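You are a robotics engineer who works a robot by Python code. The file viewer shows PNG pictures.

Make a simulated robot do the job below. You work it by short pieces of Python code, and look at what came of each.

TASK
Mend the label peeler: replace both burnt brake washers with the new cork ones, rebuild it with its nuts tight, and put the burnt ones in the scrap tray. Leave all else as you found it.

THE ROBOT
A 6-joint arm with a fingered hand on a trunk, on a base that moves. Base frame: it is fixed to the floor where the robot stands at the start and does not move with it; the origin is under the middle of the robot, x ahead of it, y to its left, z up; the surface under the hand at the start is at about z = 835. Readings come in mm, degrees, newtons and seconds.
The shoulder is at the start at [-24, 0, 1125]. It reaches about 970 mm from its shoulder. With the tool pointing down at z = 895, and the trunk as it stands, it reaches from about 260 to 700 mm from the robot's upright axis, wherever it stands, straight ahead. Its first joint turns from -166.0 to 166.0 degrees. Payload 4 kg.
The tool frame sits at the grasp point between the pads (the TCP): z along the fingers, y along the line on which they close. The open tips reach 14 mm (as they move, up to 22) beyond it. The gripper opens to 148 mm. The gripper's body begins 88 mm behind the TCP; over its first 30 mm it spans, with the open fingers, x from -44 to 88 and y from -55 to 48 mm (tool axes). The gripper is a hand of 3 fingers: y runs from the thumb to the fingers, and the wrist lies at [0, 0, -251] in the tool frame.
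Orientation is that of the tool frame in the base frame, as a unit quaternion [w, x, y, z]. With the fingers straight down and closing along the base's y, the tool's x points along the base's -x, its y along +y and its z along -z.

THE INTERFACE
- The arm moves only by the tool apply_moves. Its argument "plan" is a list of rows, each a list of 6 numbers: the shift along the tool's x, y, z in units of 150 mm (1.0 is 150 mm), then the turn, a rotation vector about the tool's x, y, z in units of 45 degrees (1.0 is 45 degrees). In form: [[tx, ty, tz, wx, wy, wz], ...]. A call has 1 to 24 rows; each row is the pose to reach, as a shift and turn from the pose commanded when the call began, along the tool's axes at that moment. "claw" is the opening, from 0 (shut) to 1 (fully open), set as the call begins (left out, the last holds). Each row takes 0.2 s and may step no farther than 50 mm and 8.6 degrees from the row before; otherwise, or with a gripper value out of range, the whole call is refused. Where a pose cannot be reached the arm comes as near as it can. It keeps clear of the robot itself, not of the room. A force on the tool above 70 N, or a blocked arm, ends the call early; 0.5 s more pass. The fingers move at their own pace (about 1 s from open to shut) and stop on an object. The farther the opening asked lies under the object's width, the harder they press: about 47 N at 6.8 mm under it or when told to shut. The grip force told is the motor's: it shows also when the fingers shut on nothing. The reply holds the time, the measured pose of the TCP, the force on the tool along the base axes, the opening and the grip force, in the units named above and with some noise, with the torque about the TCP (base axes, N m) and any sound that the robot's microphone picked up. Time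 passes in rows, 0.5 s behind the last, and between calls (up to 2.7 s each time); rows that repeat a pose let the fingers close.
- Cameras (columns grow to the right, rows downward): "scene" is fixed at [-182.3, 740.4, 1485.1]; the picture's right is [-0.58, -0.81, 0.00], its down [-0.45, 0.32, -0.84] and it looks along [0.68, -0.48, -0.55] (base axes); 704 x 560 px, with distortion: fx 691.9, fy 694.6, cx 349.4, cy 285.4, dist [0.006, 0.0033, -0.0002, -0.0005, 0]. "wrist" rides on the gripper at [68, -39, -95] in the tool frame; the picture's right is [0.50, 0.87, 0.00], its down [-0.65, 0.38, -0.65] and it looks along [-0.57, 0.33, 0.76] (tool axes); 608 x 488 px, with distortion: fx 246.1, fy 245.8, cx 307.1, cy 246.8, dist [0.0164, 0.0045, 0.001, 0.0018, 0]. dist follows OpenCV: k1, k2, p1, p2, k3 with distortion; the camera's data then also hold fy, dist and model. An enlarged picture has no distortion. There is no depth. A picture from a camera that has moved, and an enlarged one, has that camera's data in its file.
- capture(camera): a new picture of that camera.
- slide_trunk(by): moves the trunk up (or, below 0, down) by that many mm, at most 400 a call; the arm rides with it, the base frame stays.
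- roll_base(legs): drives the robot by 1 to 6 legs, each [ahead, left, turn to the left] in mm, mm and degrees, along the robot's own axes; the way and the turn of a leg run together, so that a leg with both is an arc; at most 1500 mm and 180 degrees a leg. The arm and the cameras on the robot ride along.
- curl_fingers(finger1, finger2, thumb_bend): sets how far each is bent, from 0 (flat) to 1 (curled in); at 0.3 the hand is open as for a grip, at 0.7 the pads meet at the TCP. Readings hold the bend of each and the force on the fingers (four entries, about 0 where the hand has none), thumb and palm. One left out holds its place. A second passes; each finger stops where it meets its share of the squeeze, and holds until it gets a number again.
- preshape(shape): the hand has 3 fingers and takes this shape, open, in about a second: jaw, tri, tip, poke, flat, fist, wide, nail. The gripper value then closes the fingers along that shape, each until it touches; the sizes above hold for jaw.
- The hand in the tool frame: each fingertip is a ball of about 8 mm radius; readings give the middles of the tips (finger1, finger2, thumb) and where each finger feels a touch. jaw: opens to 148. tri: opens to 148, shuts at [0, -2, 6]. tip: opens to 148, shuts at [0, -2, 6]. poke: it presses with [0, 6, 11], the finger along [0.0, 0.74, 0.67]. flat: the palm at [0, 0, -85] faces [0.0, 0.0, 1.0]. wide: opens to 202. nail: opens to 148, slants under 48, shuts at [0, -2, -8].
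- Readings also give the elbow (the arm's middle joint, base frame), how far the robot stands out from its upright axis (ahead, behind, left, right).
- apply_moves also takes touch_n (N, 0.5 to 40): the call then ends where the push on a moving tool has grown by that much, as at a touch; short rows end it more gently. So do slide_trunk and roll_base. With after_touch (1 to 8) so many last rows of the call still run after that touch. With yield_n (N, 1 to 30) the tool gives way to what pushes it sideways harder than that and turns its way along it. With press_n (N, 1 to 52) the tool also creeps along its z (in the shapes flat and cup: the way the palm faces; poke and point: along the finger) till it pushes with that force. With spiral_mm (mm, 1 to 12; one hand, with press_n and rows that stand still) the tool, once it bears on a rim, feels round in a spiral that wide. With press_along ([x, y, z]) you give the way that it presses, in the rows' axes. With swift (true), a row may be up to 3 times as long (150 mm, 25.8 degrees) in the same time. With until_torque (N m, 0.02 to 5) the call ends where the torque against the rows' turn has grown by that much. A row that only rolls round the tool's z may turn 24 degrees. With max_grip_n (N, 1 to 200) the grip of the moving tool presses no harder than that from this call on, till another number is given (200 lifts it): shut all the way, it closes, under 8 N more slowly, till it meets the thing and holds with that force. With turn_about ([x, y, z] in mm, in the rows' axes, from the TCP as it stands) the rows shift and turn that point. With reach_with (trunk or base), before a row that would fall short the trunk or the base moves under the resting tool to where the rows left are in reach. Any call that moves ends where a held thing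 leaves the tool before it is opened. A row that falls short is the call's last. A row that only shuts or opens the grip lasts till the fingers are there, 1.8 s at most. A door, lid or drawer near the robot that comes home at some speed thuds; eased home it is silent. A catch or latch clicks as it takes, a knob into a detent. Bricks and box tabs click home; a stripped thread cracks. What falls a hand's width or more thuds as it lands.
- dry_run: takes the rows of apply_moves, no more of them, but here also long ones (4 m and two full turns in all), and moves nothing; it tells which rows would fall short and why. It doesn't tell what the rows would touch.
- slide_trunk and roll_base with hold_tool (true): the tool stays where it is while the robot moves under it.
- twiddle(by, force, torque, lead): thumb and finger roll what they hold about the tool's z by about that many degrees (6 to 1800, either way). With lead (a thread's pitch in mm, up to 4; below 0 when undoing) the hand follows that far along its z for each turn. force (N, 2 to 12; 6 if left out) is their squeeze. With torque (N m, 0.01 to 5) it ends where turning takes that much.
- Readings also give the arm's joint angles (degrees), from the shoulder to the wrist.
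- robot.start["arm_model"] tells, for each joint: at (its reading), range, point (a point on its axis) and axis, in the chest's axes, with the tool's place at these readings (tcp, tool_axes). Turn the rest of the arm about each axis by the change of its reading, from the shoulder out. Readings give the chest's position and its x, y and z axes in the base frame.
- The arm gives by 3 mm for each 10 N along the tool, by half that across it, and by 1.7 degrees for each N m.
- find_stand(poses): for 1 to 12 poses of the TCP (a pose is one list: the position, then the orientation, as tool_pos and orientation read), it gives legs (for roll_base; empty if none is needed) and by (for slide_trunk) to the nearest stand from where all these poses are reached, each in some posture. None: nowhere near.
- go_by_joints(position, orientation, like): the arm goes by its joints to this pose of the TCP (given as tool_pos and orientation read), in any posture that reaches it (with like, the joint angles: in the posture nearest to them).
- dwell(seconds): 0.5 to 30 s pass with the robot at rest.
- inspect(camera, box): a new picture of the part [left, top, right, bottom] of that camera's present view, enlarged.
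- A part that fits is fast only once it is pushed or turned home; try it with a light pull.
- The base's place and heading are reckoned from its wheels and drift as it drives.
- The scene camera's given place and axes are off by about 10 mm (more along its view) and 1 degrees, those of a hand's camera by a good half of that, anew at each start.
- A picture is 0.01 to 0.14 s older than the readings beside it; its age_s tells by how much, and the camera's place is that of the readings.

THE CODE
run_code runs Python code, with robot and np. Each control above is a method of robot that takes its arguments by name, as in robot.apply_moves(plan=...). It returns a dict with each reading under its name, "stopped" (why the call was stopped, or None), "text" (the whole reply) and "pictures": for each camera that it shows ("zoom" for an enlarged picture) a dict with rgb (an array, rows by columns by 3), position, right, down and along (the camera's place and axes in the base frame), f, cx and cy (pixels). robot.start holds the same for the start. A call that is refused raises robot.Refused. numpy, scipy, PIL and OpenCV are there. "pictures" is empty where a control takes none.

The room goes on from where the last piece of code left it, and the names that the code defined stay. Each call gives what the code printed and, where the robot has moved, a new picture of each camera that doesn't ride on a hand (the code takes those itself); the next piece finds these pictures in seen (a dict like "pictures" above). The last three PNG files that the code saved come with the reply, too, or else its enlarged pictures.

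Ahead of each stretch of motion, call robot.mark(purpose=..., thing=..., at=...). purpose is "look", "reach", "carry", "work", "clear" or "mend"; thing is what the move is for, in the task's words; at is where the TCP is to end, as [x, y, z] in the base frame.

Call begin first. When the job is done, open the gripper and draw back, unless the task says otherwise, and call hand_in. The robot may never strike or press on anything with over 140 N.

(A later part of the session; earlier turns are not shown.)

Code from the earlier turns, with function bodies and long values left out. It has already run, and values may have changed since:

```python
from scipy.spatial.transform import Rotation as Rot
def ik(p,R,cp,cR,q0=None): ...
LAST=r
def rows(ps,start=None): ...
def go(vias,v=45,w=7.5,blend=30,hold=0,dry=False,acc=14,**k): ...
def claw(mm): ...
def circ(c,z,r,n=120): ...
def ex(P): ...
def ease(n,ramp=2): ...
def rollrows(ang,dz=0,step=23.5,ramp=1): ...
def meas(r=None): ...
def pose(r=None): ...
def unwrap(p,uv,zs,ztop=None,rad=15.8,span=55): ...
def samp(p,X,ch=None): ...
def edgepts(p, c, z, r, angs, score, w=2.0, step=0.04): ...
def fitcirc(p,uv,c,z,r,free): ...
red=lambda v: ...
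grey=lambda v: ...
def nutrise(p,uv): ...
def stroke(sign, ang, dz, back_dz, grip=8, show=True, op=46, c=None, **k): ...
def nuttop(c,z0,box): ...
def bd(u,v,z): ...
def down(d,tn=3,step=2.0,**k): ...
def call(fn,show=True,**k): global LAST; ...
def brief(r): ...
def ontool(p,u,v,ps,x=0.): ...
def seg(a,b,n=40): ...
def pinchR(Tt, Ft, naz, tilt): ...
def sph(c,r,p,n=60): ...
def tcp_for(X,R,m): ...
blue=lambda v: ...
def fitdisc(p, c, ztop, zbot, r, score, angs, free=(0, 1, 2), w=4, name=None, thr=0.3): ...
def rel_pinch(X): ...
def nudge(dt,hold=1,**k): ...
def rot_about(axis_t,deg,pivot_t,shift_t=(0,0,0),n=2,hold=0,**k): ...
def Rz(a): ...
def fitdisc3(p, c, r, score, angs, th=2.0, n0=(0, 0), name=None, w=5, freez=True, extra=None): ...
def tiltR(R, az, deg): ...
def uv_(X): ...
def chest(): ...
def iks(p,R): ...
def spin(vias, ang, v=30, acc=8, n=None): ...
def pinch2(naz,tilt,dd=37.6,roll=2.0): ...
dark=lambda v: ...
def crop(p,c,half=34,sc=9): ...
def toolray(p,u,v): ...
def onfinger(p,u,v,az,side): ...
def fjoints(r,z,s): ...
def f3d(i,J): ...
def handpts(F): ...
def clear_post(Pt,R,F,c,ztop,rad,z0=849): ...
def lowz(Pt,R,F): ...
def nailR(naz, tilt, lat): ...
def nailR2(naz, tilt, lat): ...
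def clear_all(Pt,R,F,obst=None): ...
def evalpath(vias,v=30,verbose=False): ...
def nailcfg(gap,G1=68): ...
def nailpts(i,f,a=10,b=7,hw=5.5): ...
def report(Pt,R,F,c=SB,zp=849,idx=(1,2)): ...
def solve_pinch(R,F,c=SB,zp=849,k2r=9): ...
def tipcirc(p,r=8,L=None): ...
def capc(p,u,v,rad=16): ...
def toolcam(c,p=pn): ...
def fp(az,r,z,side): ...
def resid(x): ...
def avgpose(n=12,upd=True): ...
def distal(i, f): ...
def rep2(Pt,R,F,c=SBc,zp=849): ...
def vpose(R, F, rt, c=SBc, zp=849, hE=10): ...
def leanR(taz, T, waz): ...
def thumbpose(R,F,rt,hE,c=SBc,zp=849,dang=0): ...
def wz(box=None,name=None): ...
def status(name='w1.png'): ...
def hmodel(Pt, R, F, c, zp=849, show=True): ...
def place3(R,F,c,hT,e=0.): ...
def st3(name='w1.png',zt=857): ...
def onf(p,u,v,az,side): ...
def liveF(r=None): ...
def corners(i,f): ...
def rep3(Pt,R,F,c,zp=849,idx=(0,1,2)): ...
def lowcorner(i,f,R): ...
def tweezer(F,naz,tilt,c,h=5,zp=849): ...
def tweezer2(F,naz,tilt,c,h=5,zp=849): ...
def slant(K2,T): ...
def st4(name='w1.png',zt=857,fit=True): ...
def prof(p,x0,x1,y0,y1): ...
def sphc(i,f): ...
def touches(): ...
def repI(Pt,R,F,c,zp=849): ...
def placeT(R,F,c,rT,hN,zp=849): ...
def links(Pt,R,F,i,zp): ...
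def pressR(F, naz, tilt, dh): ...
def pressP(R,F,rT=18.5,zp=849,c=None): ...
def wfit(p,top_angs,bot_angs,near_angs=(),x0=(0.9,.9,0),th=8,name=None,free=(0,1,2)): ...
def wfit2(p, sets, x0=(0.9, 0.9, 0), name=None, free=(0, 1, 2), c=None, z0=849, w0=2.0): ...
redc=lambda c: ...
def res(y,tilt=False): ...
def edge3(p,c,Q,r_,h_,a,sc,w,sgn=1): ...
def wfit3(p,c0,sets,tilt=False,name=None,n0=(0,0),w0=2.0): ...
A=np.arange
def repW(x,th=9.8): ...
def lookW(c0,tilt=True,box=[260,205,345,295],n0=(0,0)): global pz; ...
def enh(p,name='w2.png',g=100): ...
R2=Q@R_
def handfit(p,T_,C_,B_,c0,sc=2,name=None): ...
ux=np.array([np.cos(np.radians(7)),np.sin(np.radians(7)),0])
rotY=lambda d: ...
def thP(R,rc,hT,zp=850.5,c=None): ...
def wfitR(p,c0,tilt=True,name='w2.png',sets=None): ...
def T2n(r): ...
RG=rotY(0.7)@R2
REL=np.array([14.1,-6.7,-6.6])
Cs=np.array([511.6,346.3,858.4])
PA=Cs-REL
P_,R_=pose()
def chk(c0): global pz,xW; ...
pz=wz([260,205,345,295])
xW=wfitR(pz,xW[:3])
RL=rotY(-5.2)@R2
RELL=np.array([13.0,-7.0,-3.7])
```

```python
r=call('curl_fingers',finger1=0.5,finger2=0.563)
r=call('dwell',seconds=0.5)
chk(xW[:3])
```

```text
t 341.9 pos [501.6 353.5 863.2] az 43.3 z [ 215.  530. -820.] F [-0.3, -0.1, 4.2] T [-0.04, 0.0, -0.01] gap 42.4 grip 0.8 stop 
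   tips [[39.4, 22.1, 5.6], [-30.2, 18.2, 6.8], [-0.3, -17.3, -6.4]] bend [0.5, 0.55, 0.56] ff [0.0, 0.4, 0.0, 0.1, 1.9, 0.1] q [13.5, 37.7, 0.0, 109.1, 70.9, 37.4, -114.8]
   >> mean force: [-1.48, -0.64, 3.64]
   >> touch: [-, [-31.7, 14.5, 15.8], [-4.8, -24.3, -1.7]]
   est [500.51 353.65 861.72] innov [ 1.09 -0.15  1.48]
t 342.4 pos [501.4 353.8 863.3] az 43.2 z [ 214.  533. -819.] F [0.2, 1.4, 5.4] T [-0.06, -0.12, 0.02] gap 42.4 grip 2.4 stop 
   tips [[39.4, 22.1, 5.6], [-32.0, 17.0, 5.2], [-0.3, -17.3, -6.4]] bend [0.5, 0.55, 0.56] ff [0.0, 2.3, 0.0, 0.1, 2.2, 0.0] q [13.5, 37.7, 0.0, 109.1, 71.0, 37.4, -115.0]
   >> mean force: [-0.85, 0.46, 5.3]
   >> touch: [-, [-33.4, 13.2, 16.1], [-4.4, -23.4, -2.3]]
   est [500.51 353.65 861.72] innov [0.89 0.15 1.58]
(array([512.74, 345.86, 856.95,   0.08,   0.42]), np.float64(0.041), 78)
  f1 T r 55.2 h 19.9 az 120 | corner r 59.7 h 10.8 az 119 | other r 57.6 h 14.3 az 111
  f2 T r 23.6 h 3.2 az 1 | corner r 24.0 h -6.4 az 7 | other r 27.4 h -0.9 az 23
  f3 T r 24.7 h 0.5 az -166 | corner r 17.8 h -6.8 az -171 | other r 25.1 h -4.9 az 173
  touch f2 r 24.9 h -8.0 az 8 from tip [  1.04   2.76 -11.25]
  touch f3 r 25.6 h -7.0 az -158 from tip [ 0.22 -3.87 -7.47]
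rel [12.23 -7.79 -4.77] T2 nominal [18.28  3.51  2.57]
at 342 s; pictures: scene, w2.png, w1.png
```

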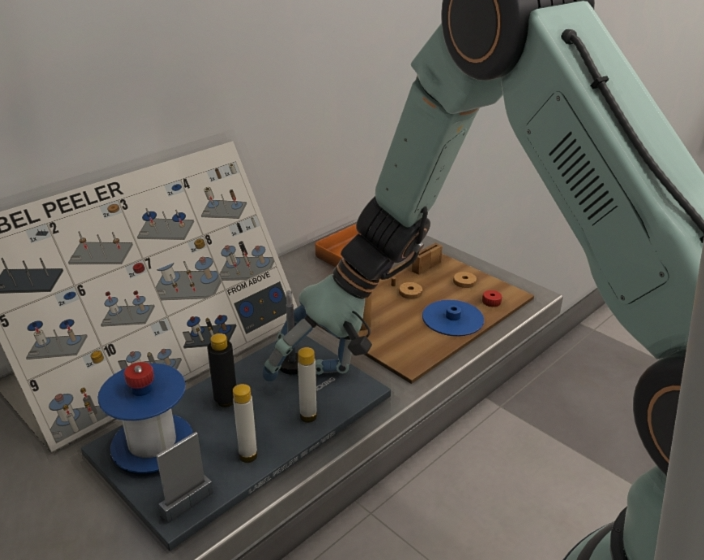

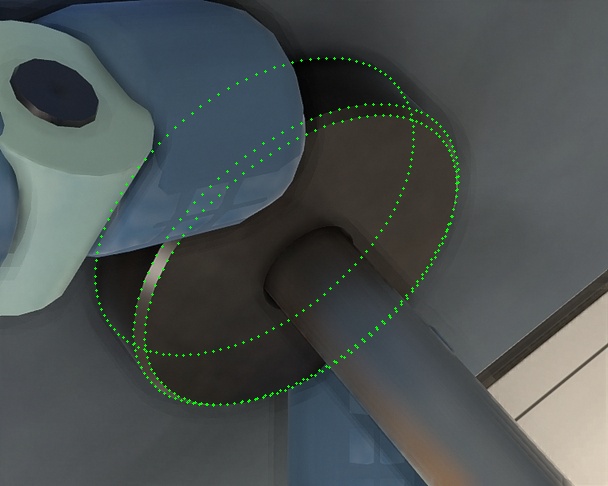

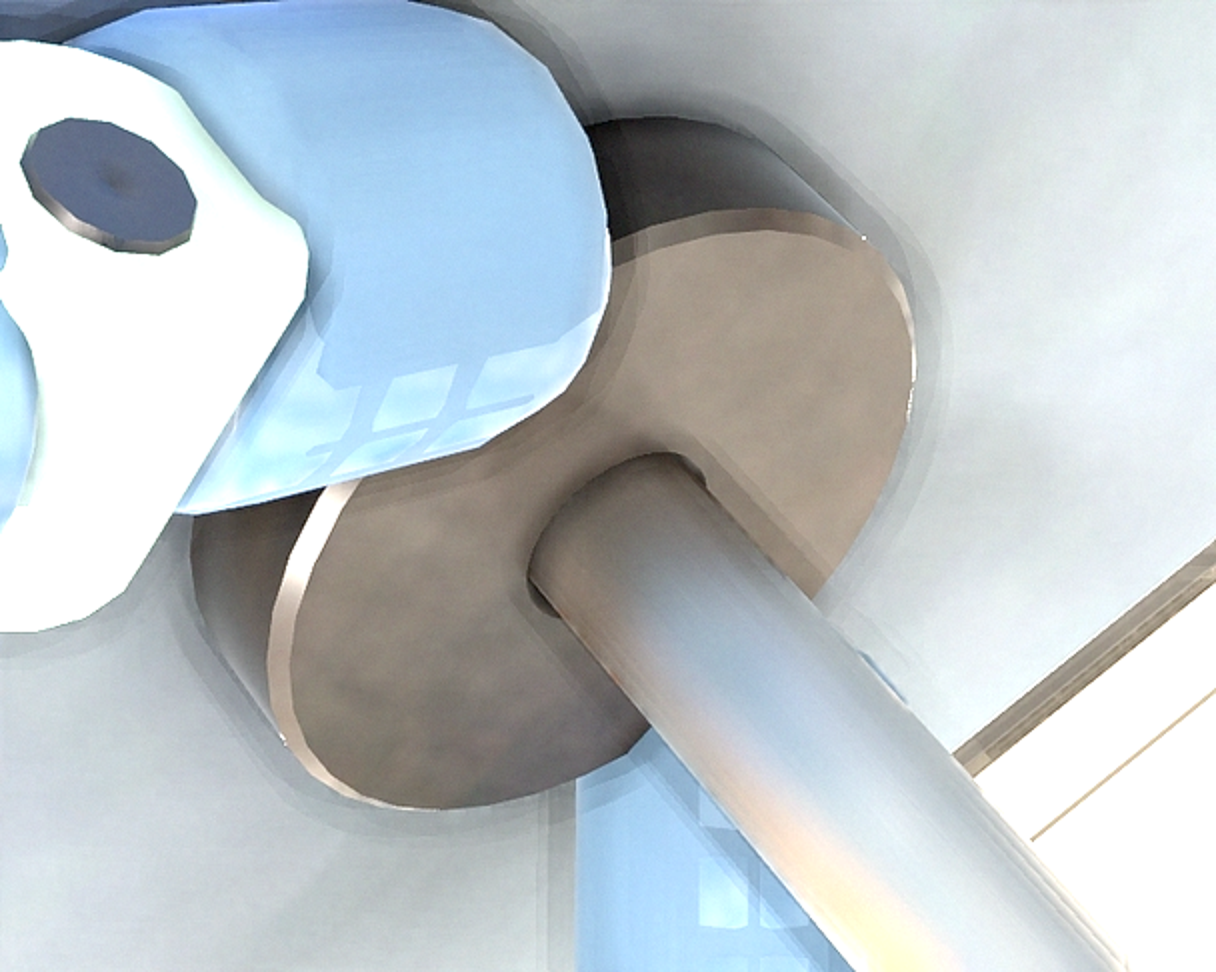

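```python
P_,R_=pose()
r=call('apply_moves',plan=rows([(P_+[0.2,0,1.3],R_)]*2))
r=call('curl_fingers',finger1=0.5,finger2=0.568)
chk(xW[:3])
```

```text
t 343.5 pos [501.1 353.4 863.4] az 43.2 z [ 214.  533. -819.] F [-0.2, -0.3, 0.2] T [-0.02, 0.02, 0.01] gap 42.0 grip 1.8 stop stopped in row 2: the held thing left the tool; the commanded pose is now the measured one
   tips [[39.4, 22.1, 5.6], [-29.8, 19.4, 5.9], [-0.3, -17.3, -6.4]] bend [0.5, 0.55, 0.56] ff [0.0, 1.1, 0.2, 0.1, 1.6, 0.1] q [13.6, 37.6, 0.0, 109.2, 70.8, 37.5, -114.7]
   >> touch: [-, [-26.7, 13.5, 7.5], [-4.6, -15.9, 1.9]]
   est [501.1 353.4 863.4] innov None
t 344.4 pos [499.8 353.  863.8] az 43.2 z [ 213.  535. -818.] F [0.2, 0.4, 1.8] T [-0.06, -0.02, 0.01] gap 42.4 grip 4.3 stop 
   tips [[39.4, 22.1, 5.6], [-29.1, 17.0, 6.0], [0.1, -18.2, -5.9]] bend [0.5, 0.56, 0.56] ff [0.1, 4.5, 0.1, 0.0, 3.8, 0.1] q [13.6, 37.5, 0.0, 109.2, 70.8, 37.5, -114.8]
   >> mean force: [0.08, 0.24, 1.54]
   >> touch: [-, [-27.6, 12.8, 8.1], [-5.0, -16.8, 2.4]]
   est [500.19 353.12 863.68] innov [-1.3 -0.4  0.4]
(array([512.1 , 345.6 , 857.95,   0.15,   0.35]), np.float64(0.049), 78)
  f1 T r 54.9 h 20.8 az 120 | corner r 59.3 h 11.7 az 119 | other r 57.3 h 15.2 az 111
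  f2 T r 22.0 h 4.1 az 7 | corner r 22.2 h -6.3 az 10 | other r 26.0 h -0.8 az 26
  f3 T r 25.2 h 0.7 az -166 | corner r 18.0 h -6.8 az -169 | other r 25.1 h -4.8 az 174
  touch f2 r 18.8 h 0.4 az 7 from tip [-3.27 -0.38 -3.67]
  touch f3 r 18.3 h -6.4 az -167 from tip [ 6.51  2.09 -7.08]
rel [11.91 -7.52 -5.73] T2 nominal [18.61  3.25  3.59]
at 344 s; pictures: scene, w2.png, w1.png
```

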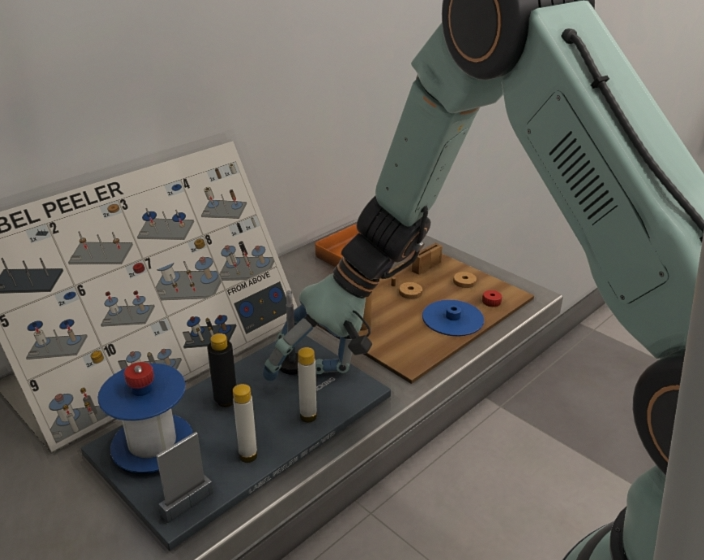

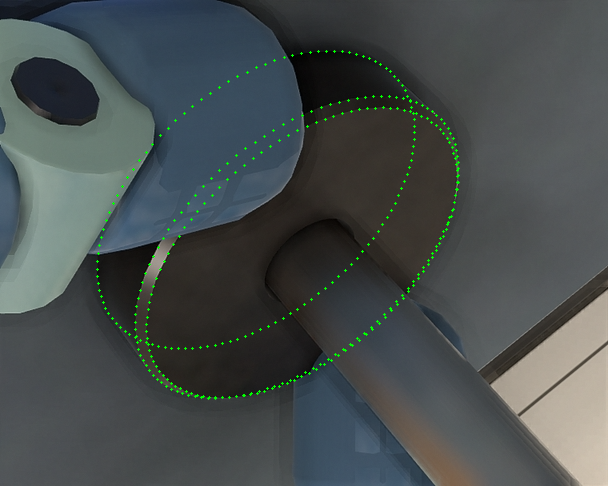

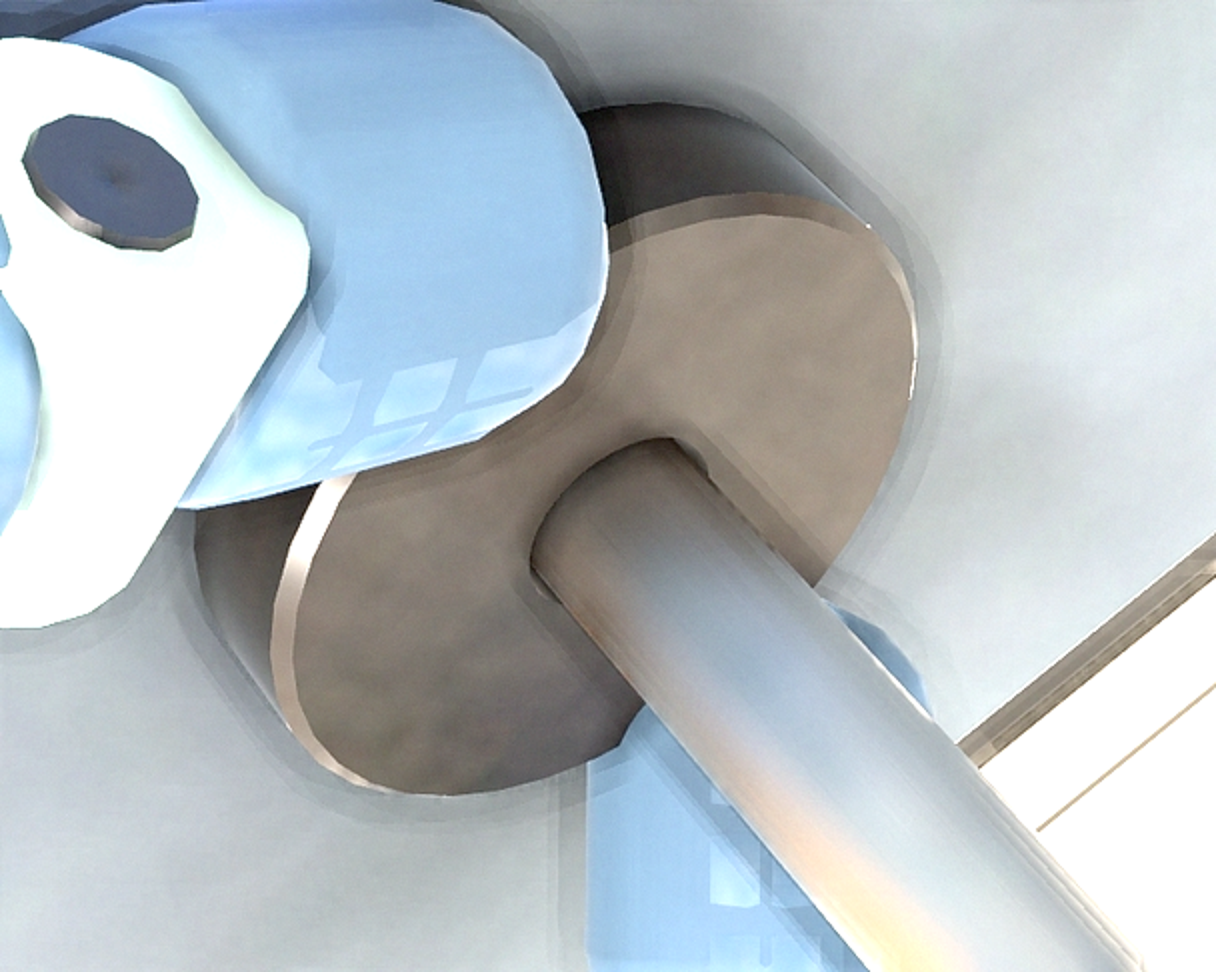

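```python
robot.mark(purpose='carry',thing='burnt brake washer from the backing spindle',at=[500,353,868])
P_,R_=pose()
r=call('apply_moves',plan=rows([(P_+[0,0,4],R_)]))
chk(xW[:3]+[0,0,3])
```

```text
t 345.1 pos [500.2 353.8 868.1] az 43.4 z [ 213.  533. -819.] F [0.2, -0.6, 2.1] T [0.0, -0.07, -0.05] gap 42.5 grip 2.3 stop 
   tips [[39.4, 22.1, 5.6], [-25.4, 15.7, 4.1], [0.0, -18.7, -6.3]] bend [0.5, 0.59, 0.56] ff [0.1, 3.9, 0.0, 0.0, 1.7, 0.1] q [13.6, 37.0, 0.0, 109.3, 70.4, 37.7, -114.3]
   >> touch: [-, [-26.7, 10.9, 10.2], [-4.7, -18.3, 3.2]]
   est [500.19 353.39 867.85] innov [0.01 0.68 0.42]
(array([512.23, 346.52, 859.56,  -0.77,   4.61]), np.float64(0.06), 78)
  f1 T r 55.0 h 22.0 az 122 | corner r 59.2 h 12.8 az 121 | other r 57.0 h 17.0 az 112
  f2 T r 17.2 h 9.6 az 8 | corner r 18.1 h -1.2 az 10 | other r 21.7 h 4.5 az 30
  f3 T r 26.1 h 1.3 az -164 | corner r 18.3 h -5.5 az -166 | other r 25.3 h -4.1 az 176
  touch f2 r 17.2 h 1.8 az 7 from tip [-0.66 -0.33 -7.84]
  touch f3 r 19.2 h -6.7 az -165 from tip [ 5.85  2.4  -8.52]
rel [12.04 -6.87 -8.28] T2 nominal [18.49  2.64  6.16]
at 345 s; pictures: scene, w2.png, w1.png
```

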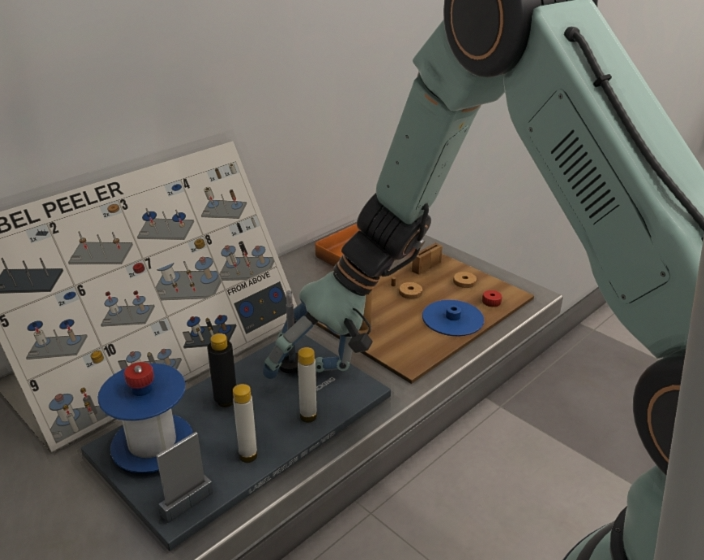

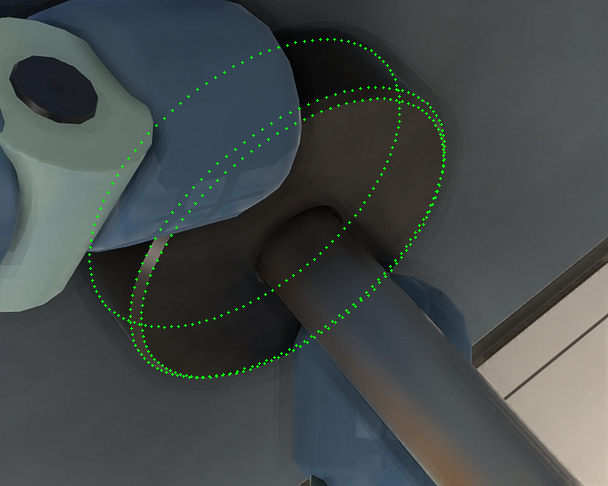

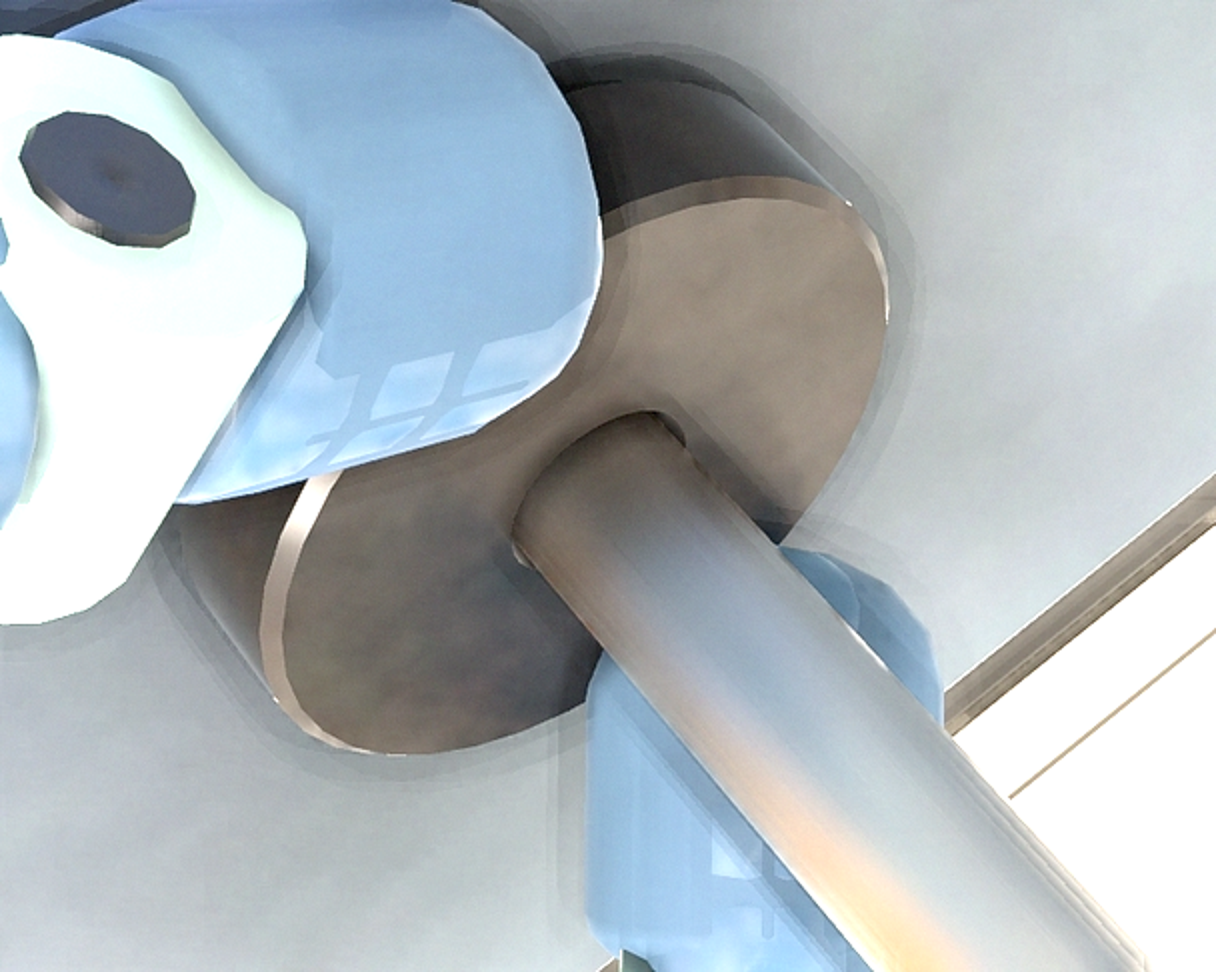

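```python
robot.mark(purpose='work',thing='burnt brake washer on the backing spindle',at=[501,353,864])
r=call('curl_fingers',finger1=0.5,finger2=0.505)
pz=wz([250,195,345,295]);xW=wfitR(pz,[512.2,346.3,858.0]);print('rel',xW[:3]-pose()[0])
RS=rotY(-1.5)@R2;Cw=xW[:3].copy()
r=call('apply_moves',plan=rows([(Cw-[14,-7.3,-7],RS),(Cw-[14,-7.3,-5.4],RS),(Cw-[12,-7.5,-5.4],RS)]+[(Cw-[10.2,-7.7,-5.4],RS)]*3))
chk(xW[:3])
```

```text
t 346.0 pos [500.6 354.3 867. ] az 43.2 z [ 210.  533. -820.] F [0.6, 0.7, 0.8] T [0.05, 0.03, -0.02] gap 42.7 grip 0.1 stop 
   tips [[39.4, 22.1, 5.6], [-37.8, 22.7, 6.4], [0.0, -18.7, -6.3]] bend [0.5, 0.5, 0.55] ff [0.0, 0.0, 0.1, 0.0, 0.0, 0.1] q [13.6, 37.2, 0.0, 109.2, 70.3, 37.7, -114.2]
   >> mean force: [0.1, -0.04, 0.34]
   est [500.48 354.03 867.25] innov [ 0.41  0.91 -0.85]
(array([513.35, 347.56, 858.26,  -1.15,   1.05]), np.float64(0.091), 78)
rel [12.87 -6.47 -8.99]
t 347.3 pos [499.5 354.5 863.2] az 44.5 z [ 259.  541. -800.] F [-5.0, -0.6, 3.6] T [-0.05, 0.12, -0.08] gap 42.7 grip 3.8 stop 
   tips [[39.4, 22.1, 5.6], [-38.3, 22.4, 5.4], [0.0, -18.7, -6.3]] bend [0.5, 0.5, 0.55] ff [0.0, 0.0, 0.0, 0.0, 7.9, 0.0] q [13.8, 37.2, 0.0, 111.3, 77.7, 36.9, -123.1]
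   >> mean force: [-5.1, -0.78, 3.28]
   >> touch: [-, -, [-4.6, -20.2, 1.5]]
   est [503.15 355.26 863.66] innov [-3.65 -0.76 -0.46]
(array([515.17, 346.98, 856.98,   0.17,  -0.08]), np.float64(0.027), 78)
  f1 T r 55.9 h 21.3 az 120 | corner r 60.1 h 12.1 az 119 | other r 58.2 h 16.2 az 111
  f2 T r 31.9 h 9.1 az 1 | corner r 32.5 h -1.3 az 3 | other r 34.9 h 4.2 az 15
  f3 T r 25.2 h 0.9 az -167 | corner r 17.7 h -6.1 az -171 | other r 25.0 h -4.5 az 173
  touch f3 r 20.5 h -6.9 az -165 from tip [ 4.73  0.51 -7.85]
rel [12.03 -8.28 -6.69] T2 nominal [18.56  4.01  6.41]
at 347 s; pictures: scene, w2.png, w1.png
```

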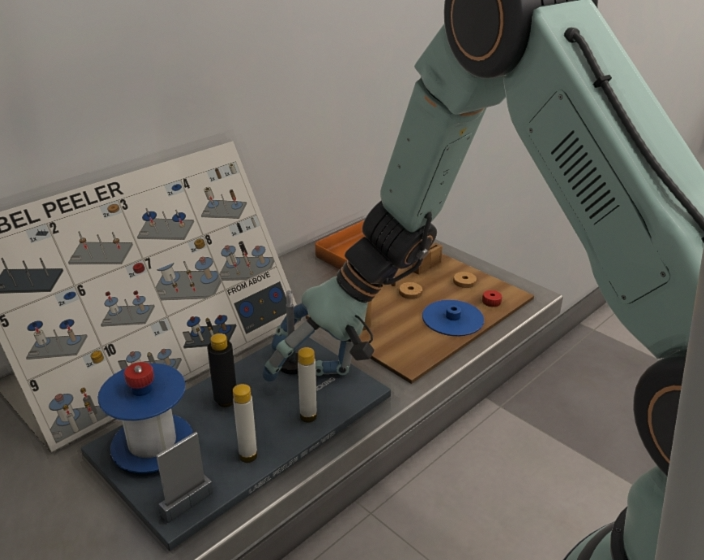

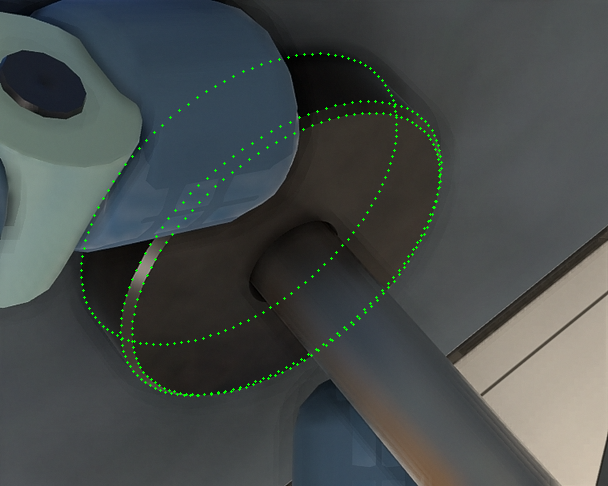

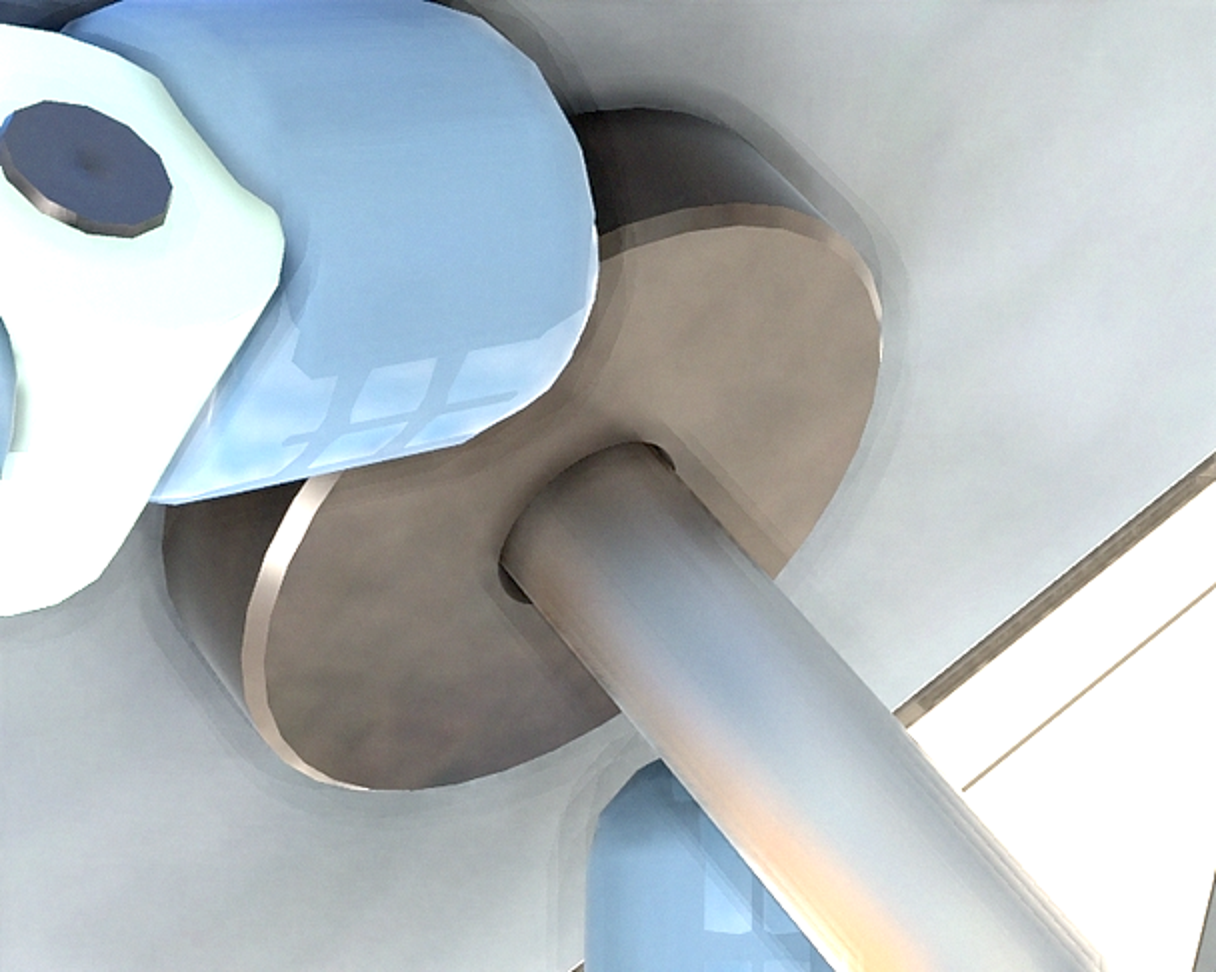

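```python
AX=np.array([511.7,346.2,0])
def yawP(P,R,deg,dz,ax=None):
    ax=AX if ax is None else ax
    Q=Rot.from_rotvec([0,0,np.radians(deg)]).as_matrix();return ax+Q@(P-ax)+[0,0,dz],Q@R
P_,R_=pose();P_=P_-ux*0.8
ang=[7,15,23,31,39,45,39,31,23,15,7,0]*2
ps=[yawP(P_,R_,a,1.1+3.9*(i+1)/24) for i,a in enumerate(ang)]
Fh=[(45,6,31),(44,6,33),(18,-6.3,42)]
for p_,q_ in ps[:6]: print(p_,clear_all(p_,q_,Fh),clear_post(p_,q_,Fh,AX[:2],978,4.2)['palm'],ik(p_,q_,*chest(),LAST['joint angles']))
print(robot.dry_run(plan=rows(ps))['text'])
```

```text
[501.33 353.96 864.93] [32.7, 96.7, 40.8, 57.9] 8.3 (array([  14.45,   38.79,    0.  ,  107.58,   69.99,   40.57, -122.01]), np.float64(4.297597376821845e-13))
[500.35 352.44 865.09] [29.4, 97.5, 47.1, 49.9] 8.3 (array([  15.01,   40.49,    0.  ,  103.26,   61.9 ,   45.21, -121.27]), np.float64(1.846257670628136e-13))
[499.59 350.8  865.25] [28.3, 100.0, 54.1, 42.9] 8.3 (array([  15.22,   42.33,    0.  ,   98.67,   54.89,   50.05, -121.37]), np.float64(1.70276666932438e-11))
[499.07 349.07 865.41] [29.7, 104.0, 61.5, 37.4] 8.3 (array([  15.12,   44.3 ,    0.  ,   93.85,   48.76,   55.02, -122.18]), np.float64(2.3132173812062993e-13))
[498.79 347.28 865.58] [29.2, 108.1, 69.1, 33.9] 8.3 (array([  14.74,   46.37,    0.  ,   88.86,   43.32,   60.04, -123.58]), np.float64(2.5951741517903607e-13))
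[498.75 345.93 865.74] [30.3, 111.6, 67.0, 32.7] 8.3 (array([  14.28,   47.98,    0.  ,   85.05,   39.59,   63.81, -124.97]), np.float64(1.757691285517554e-13))
every row is in reach
fingertips at the last pose, as now bent (base frame): [[486.0, 394.0, 883.0], [546.0, 346.0, 870.0], [489.0, 340.0, 863.0]]
at 347 s; pictures: scene
```

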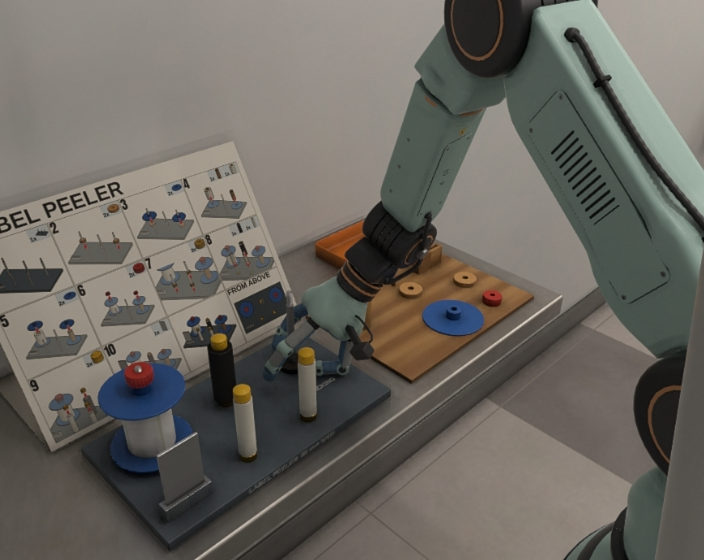

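```python
n=24;ang=[28*(1-np.cos(2*np.pi*(i+1)/n)) for i in range(n)];cum=np.cumsum(np.abs(np.diff(np.r_[0,ang])));cum/=cum[-1]
ps=[yawP(P_,R_,a,1.2+3.3*c) for a,c in zip(ang,cum)]
print(min(min(clear_all(p_,q_,Fh)) for p_,q_ in ps))
r=call('apply_moves',plan=rows(ps))
chk(xW[:3]+[-0.5,0,3])
```

```text
26.5
t 352.3 pos [501.8 354.6 868. ] az 44.8 z [ 261.  538. -801.] F [-1.3, -0.6, -1.0] T [-0.01, 0.02, -0.05] gap 43.9 grip 1.1 stop 
   tips [[39.4, 22.1, 5.6], [-38.3, 22.4, 5.4], [0.0, -20.6, -4.5]] bend [0.5, 0.5, 0.55] ff [0.0, 0.1, 0.0, 0.1, 2.1, 0.0] q [13.7, 36.8, 0.0, 111.4, 77.5, 36.9, -122.9]
   >> touch: [-, -, [-4.3, -18.9, 2.3]]
   est [502.13 354.94 868.1 ] innov [-0.55 -0.56 -0.16]
(array([513.96, 347.38, 859.09,  -1.16,   1.15]), np.float64(0.097), 78)
  f1 T r 55.0 h 24.1 az 121 | corner r 59.3 h 15.0 az 120 | other r 57.2 h 19.2 az 112
  f2 T r 31.9 h 12.1 az -1 | corner r 32.7 h 1.7 az 2 | other r 34.7 h 7.4 az 14
  f3 T r 25.9 h 0.1 az -165 | corner r 18.1 h -6.7 az -168 | other r 25.3 h -5.2 az 175
  touch f3 r 19.3 h -4.9 az -166 from tip [ 6.09  1.99 -5.16]
rel [11.83 -7.56 -9.  ] T2 nominal [18.76  3.32  8.7 ]
at 352 s; pictures: scene, w2.png, w1.png
```

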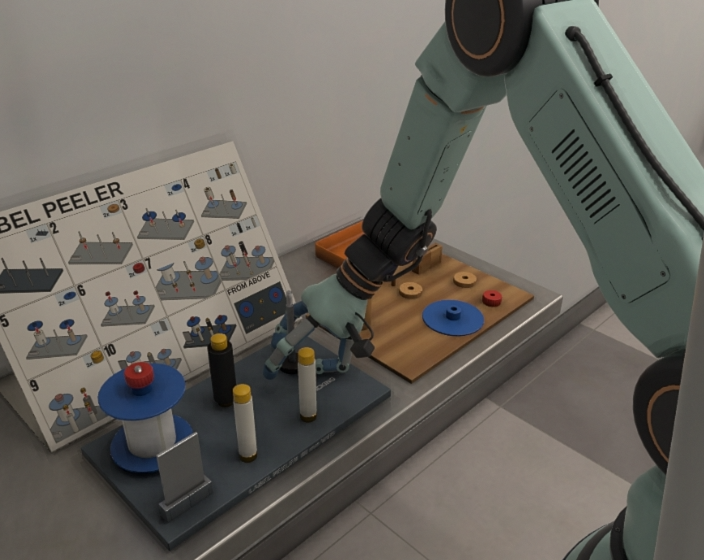

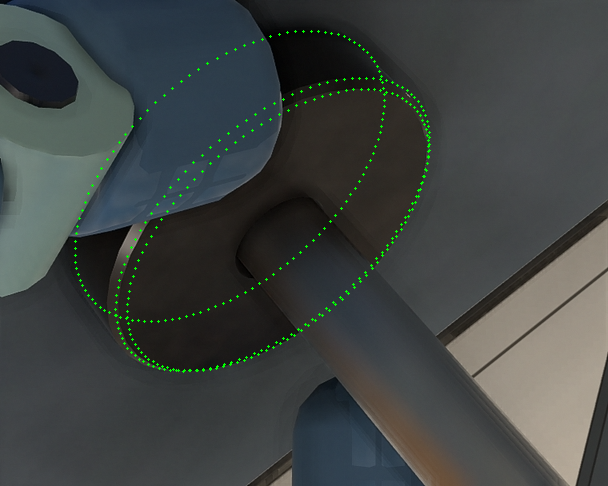

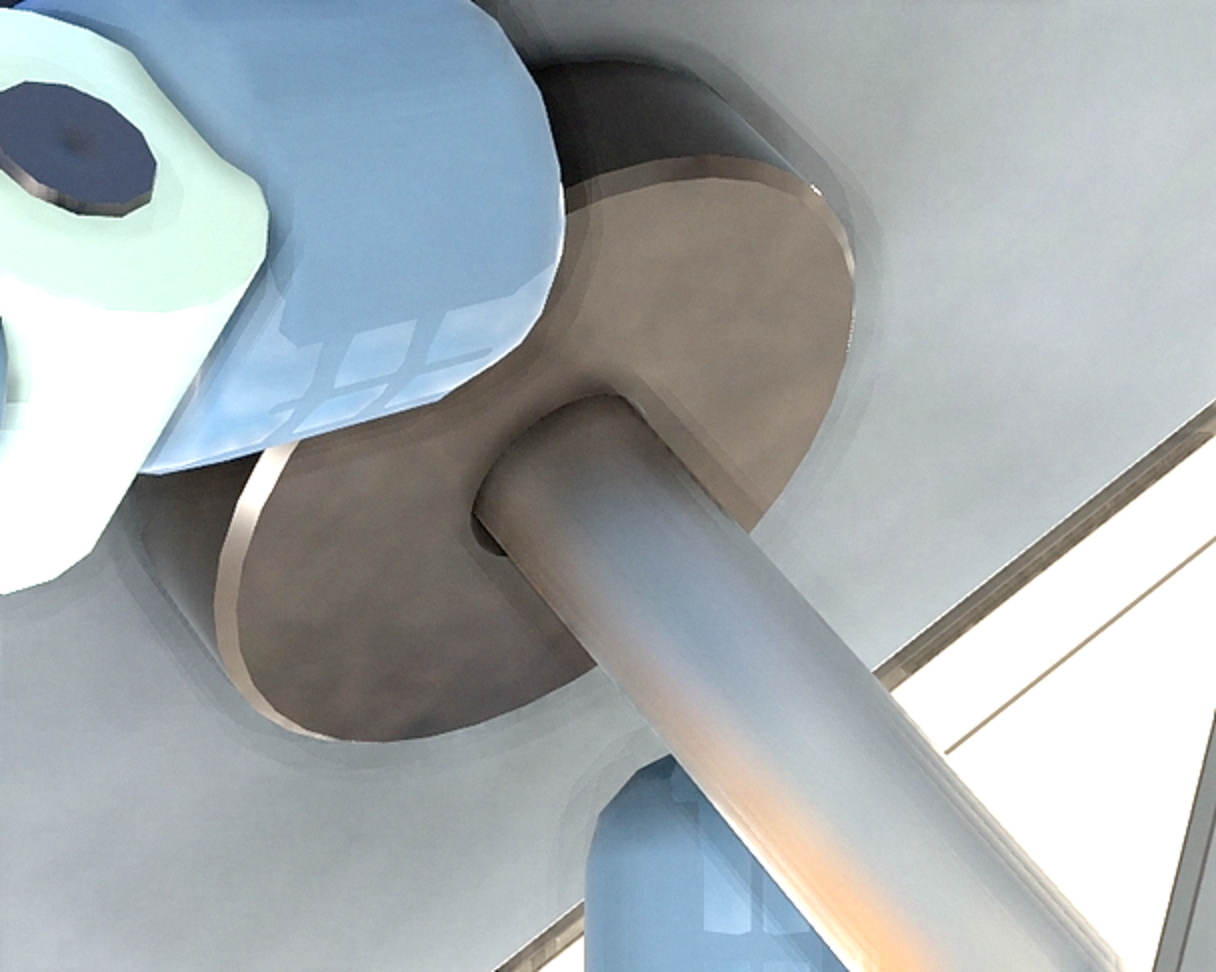

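```python
xW=handfit(pz,[(568,213),(610,192),(660,180),(710,177),(760,185),(800,204),(853,320),(842,385),(815,445),(780,500),(752,532),(590,668),(540,697),(480,722),(420,737),(370,741),(298,442),(268,490),(246,545),(237,600),(242,660)],
 [(565,189),(610,170),(660,158),(710,155),(750,160),(265,451),(238,500),(220,555),(215,610)],[(537,72),(570,63),(610,61),(650,66),(690,80),(137,485),(138,520)],[513,347,859],name='w2.png')
repW(xW)
SETS=[(np.r_[A(-66,-20,3),A(34,66,3)],19.2,0,dark,1,0),(np.r_[A(125,162,3)],20,-9,dark,1,0),(np.r_[A(116,150,3),A(-135,-100,3)],20,-.8,redc,1,9),(np.r_[A(-135,-95,3)],19.2,0,redc,-1,1),(np.r_[A(120,150,3)],20,-.8,redc,1,2)]
x=wfitR(pz,xW[:3]+[.7,.5,-.5],name='w1.png')
```

```text
[513.68 346.9  858.96   0.51  -0.1 ] 0.118
  f1 T r 55.6 h 23.4 az 120 | corner r 59.8 h 14.2 az 119 | other r 57.9 h 18.2 az 111
  f2 T r 32.4 h 11.5 az 1 | corner r 33.0 h 1.1 az 2 | other r 35.3 h 6.6 az 15
  f3 T r 25.5 h 0.9 az -166 | corner r 17.9 h -6.1 az -169 | other r 25.1 h -4.6 az 174
  touch f3 r 19.1 h -4.2 az -167 from tip [ 6.09  1.99 -5.16]
(array([513.32, 346.77, 859.2 ,   0.03,   0.28]), np.float64(0.019), 64)
at 352 s; pictures: w2.png, w1.png
```

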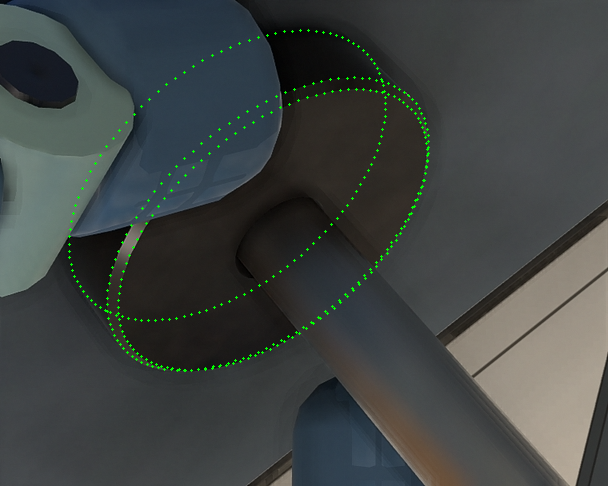

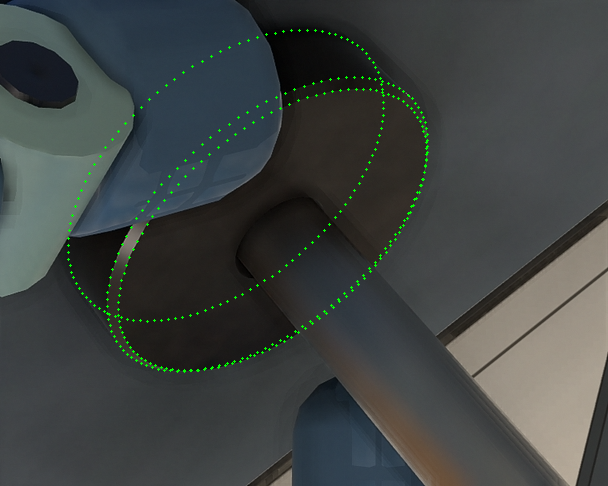

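```python
P_,R_=pose();P_=P_+ux*0.8
n=24;ang=[28*(1-np.cos(2*np.pi*(i+1)/n)) for i in range(n)];cum=np.cumsum(np.abs(np.diff(np.r_[0,ang])));cum/=cum[-1]
ps=[yawP(P_,R_,a,3.8*c) for a,c in zip(ang,cum)]
r=call('apply_moves',plan=rows(ps))
chk(x[:3]+[0,0,2])
```

```text
t 357.5 pos [500.6 353.5 872.8] az 44.8 z [ 263.  538. -801.] F [-4.7, -0.9, 0.7] T [-0.04, 0.03, -0.07] gap 44.4 grip 1.8 stop 
   tips [[39.4, 22.1, 5.6], [-38.3, 22.4, 5.4], [0.0, -20.6, -4.5]] bend [0.5, 0.5, 0.55] ff [0.0, 0.1, 0.1, 0.0, 4.4, 0.0] q [13.7, 36.2, 0.0, 111.5, 76.9, 36.8, -122.2]
   >> touch: [-, -, [-3.9, -20.4, 1.8]]
   est [502.92 355.04 871.9 ] innov [-2.32 -1.54  0.9 ]
(array([513.33, 347.09, 861.03,   0.16,   0.58]), np.float64(0.038), 64)
  f1 T r 54.9 h 25.1 az 119 | corner r 59.2 h 16.0 az 118 | other r 57.4 h 20.1 az 110
  f2 T r 33.4 h 13.6 az 0 | corner r 34.1 h 3.2 az 2 | other r 36.3 h 8.8 az 14
  f3 T r 24.4 h 2.4 az -165 | corner r 16.7 h -4.6 az -168 | other r 23.9 h -3.1 az 174
  touch f3 r 19.4 h -3.2 az -164 from tip [ 4.78  1.11 -5.56]
rel [ 10.4   -7.94 -10.87] T2 nominal [20.19  3.7  10.57]
at 357 s; pictures: scene, w2.png, w1.png
```

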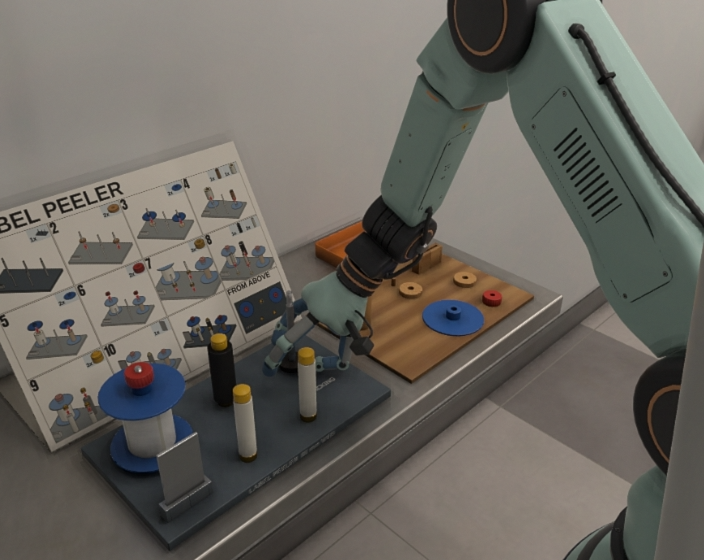

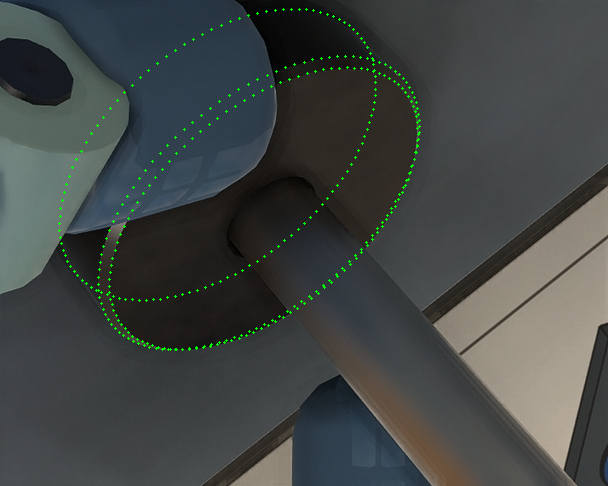

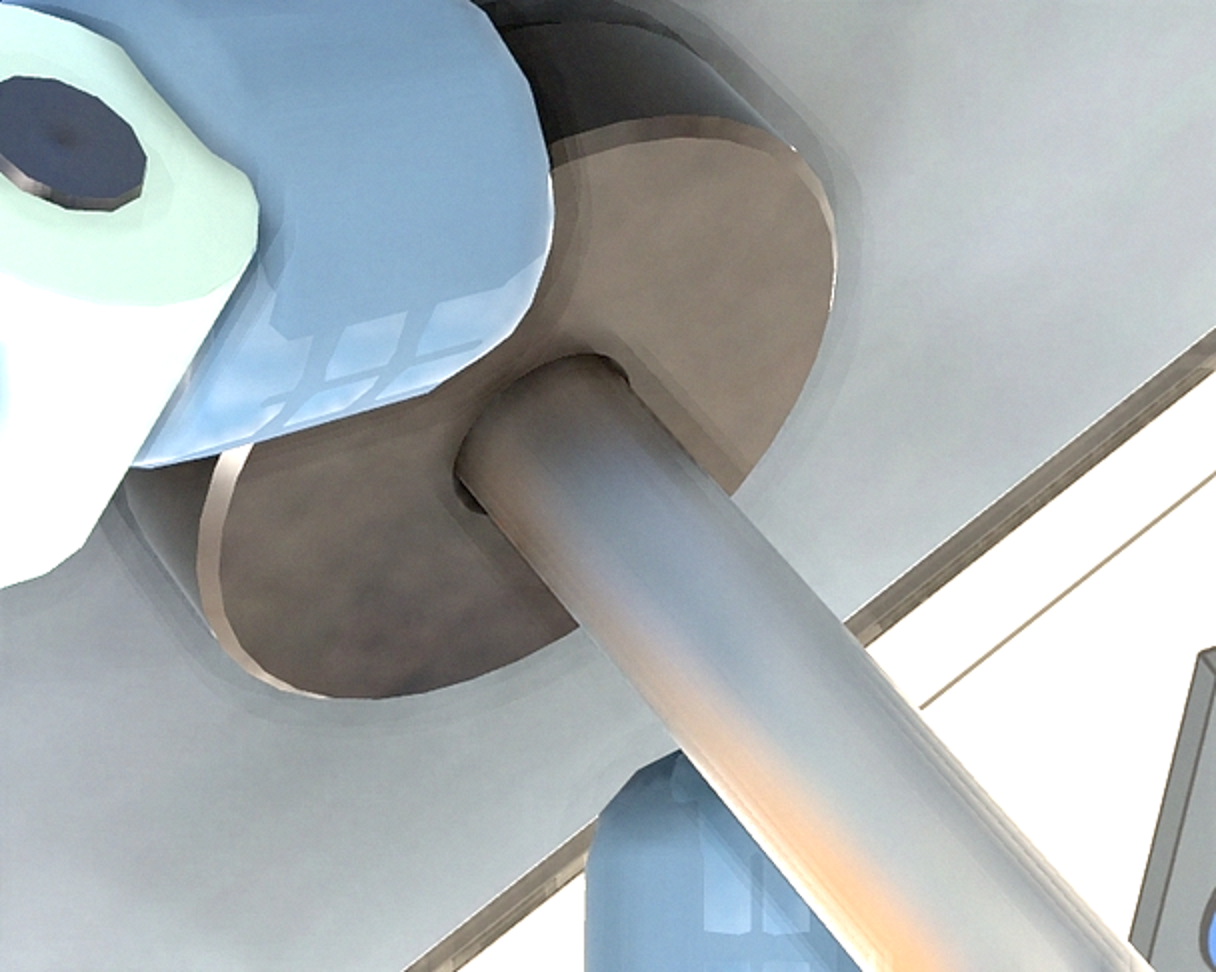

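```python
P_,R_=pose();piv=P_+R_@np.array([-4.3,-19.5,2.5]);Q=rotY(2.5)
P3=piv+Q@(P_-piv)-ux*0.6+[0,0,-2.0];R3=Q@R_
r=call('apply_moves',plan=rows([(P3,R3)]*3))
def chk(c0,box=[250,195,340,285]):
    global pz,xW
    pz=wz(box);xW=wfitR(pz,c0);repW(xW);P_,R_=pose();print('rel',xW[:3]-P_,'T2 nominal',R_@T2n(34)+P_-xW[:3]);enh(pz,'w1.png')
chk(xW[:3]+[-.5,0,-1])
```

```text
t 358.1 pos [500.  353.8 870.5] az 45.4 z [ 298.  545. -783.] F [-2.9, -0.6, 0.2] T [0.0, 0.08, -0.03] gap 43.4 grip 2.4 stop 
   tips [[39.4, 22.1, 5.6], [-38.3, 22.4, 5.4], [-0.3, -19.6, -5.2]] bend [0.5, 0.5, 0.55] ff [0.1, 0.1, 0.0, 0.0, 3.7, 0.0] q [14.1, 36.2, 0.0, 113.4, 83.1, 36.8, -129.4]
   >> mean force: [-3.49, -0.49, 0.93]
   >> touch: [-, -, [-4.0, -19.9, 1.6]]
   est [501.72 354.89 870.27] innov [-1.72 -1.09  0.23]
(array([512.02, 346.12, 860.88,  -0.48,   0.  ]), np.float64(0.051), 64)
  f1 T r 55.5 h 24.0 az 119 | corner r 59.7 h 14.8 az 118 | other r 57.9 h 19.2 az 110
  f2 T r 33.5 h 13.7 az 1 | corner r 34.6 h 3.3 az 3 | other r 36.7 h 9.0 az 15
  f3 T r 23.1 h 1.5 az -166 | corner r 15.5 h -5.1 az -172 | other r 23.1 h -3.8 az 171
  touch f3 r 18.2 h -4.5 az -167 from tip [ 4.73  1.25 -6.01]
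rel [10.31 -8.76 -9.39] T2 nominal [23.79  3.6  11.09]
at 358 s; pictures: scene, w2.png, w1.png
```

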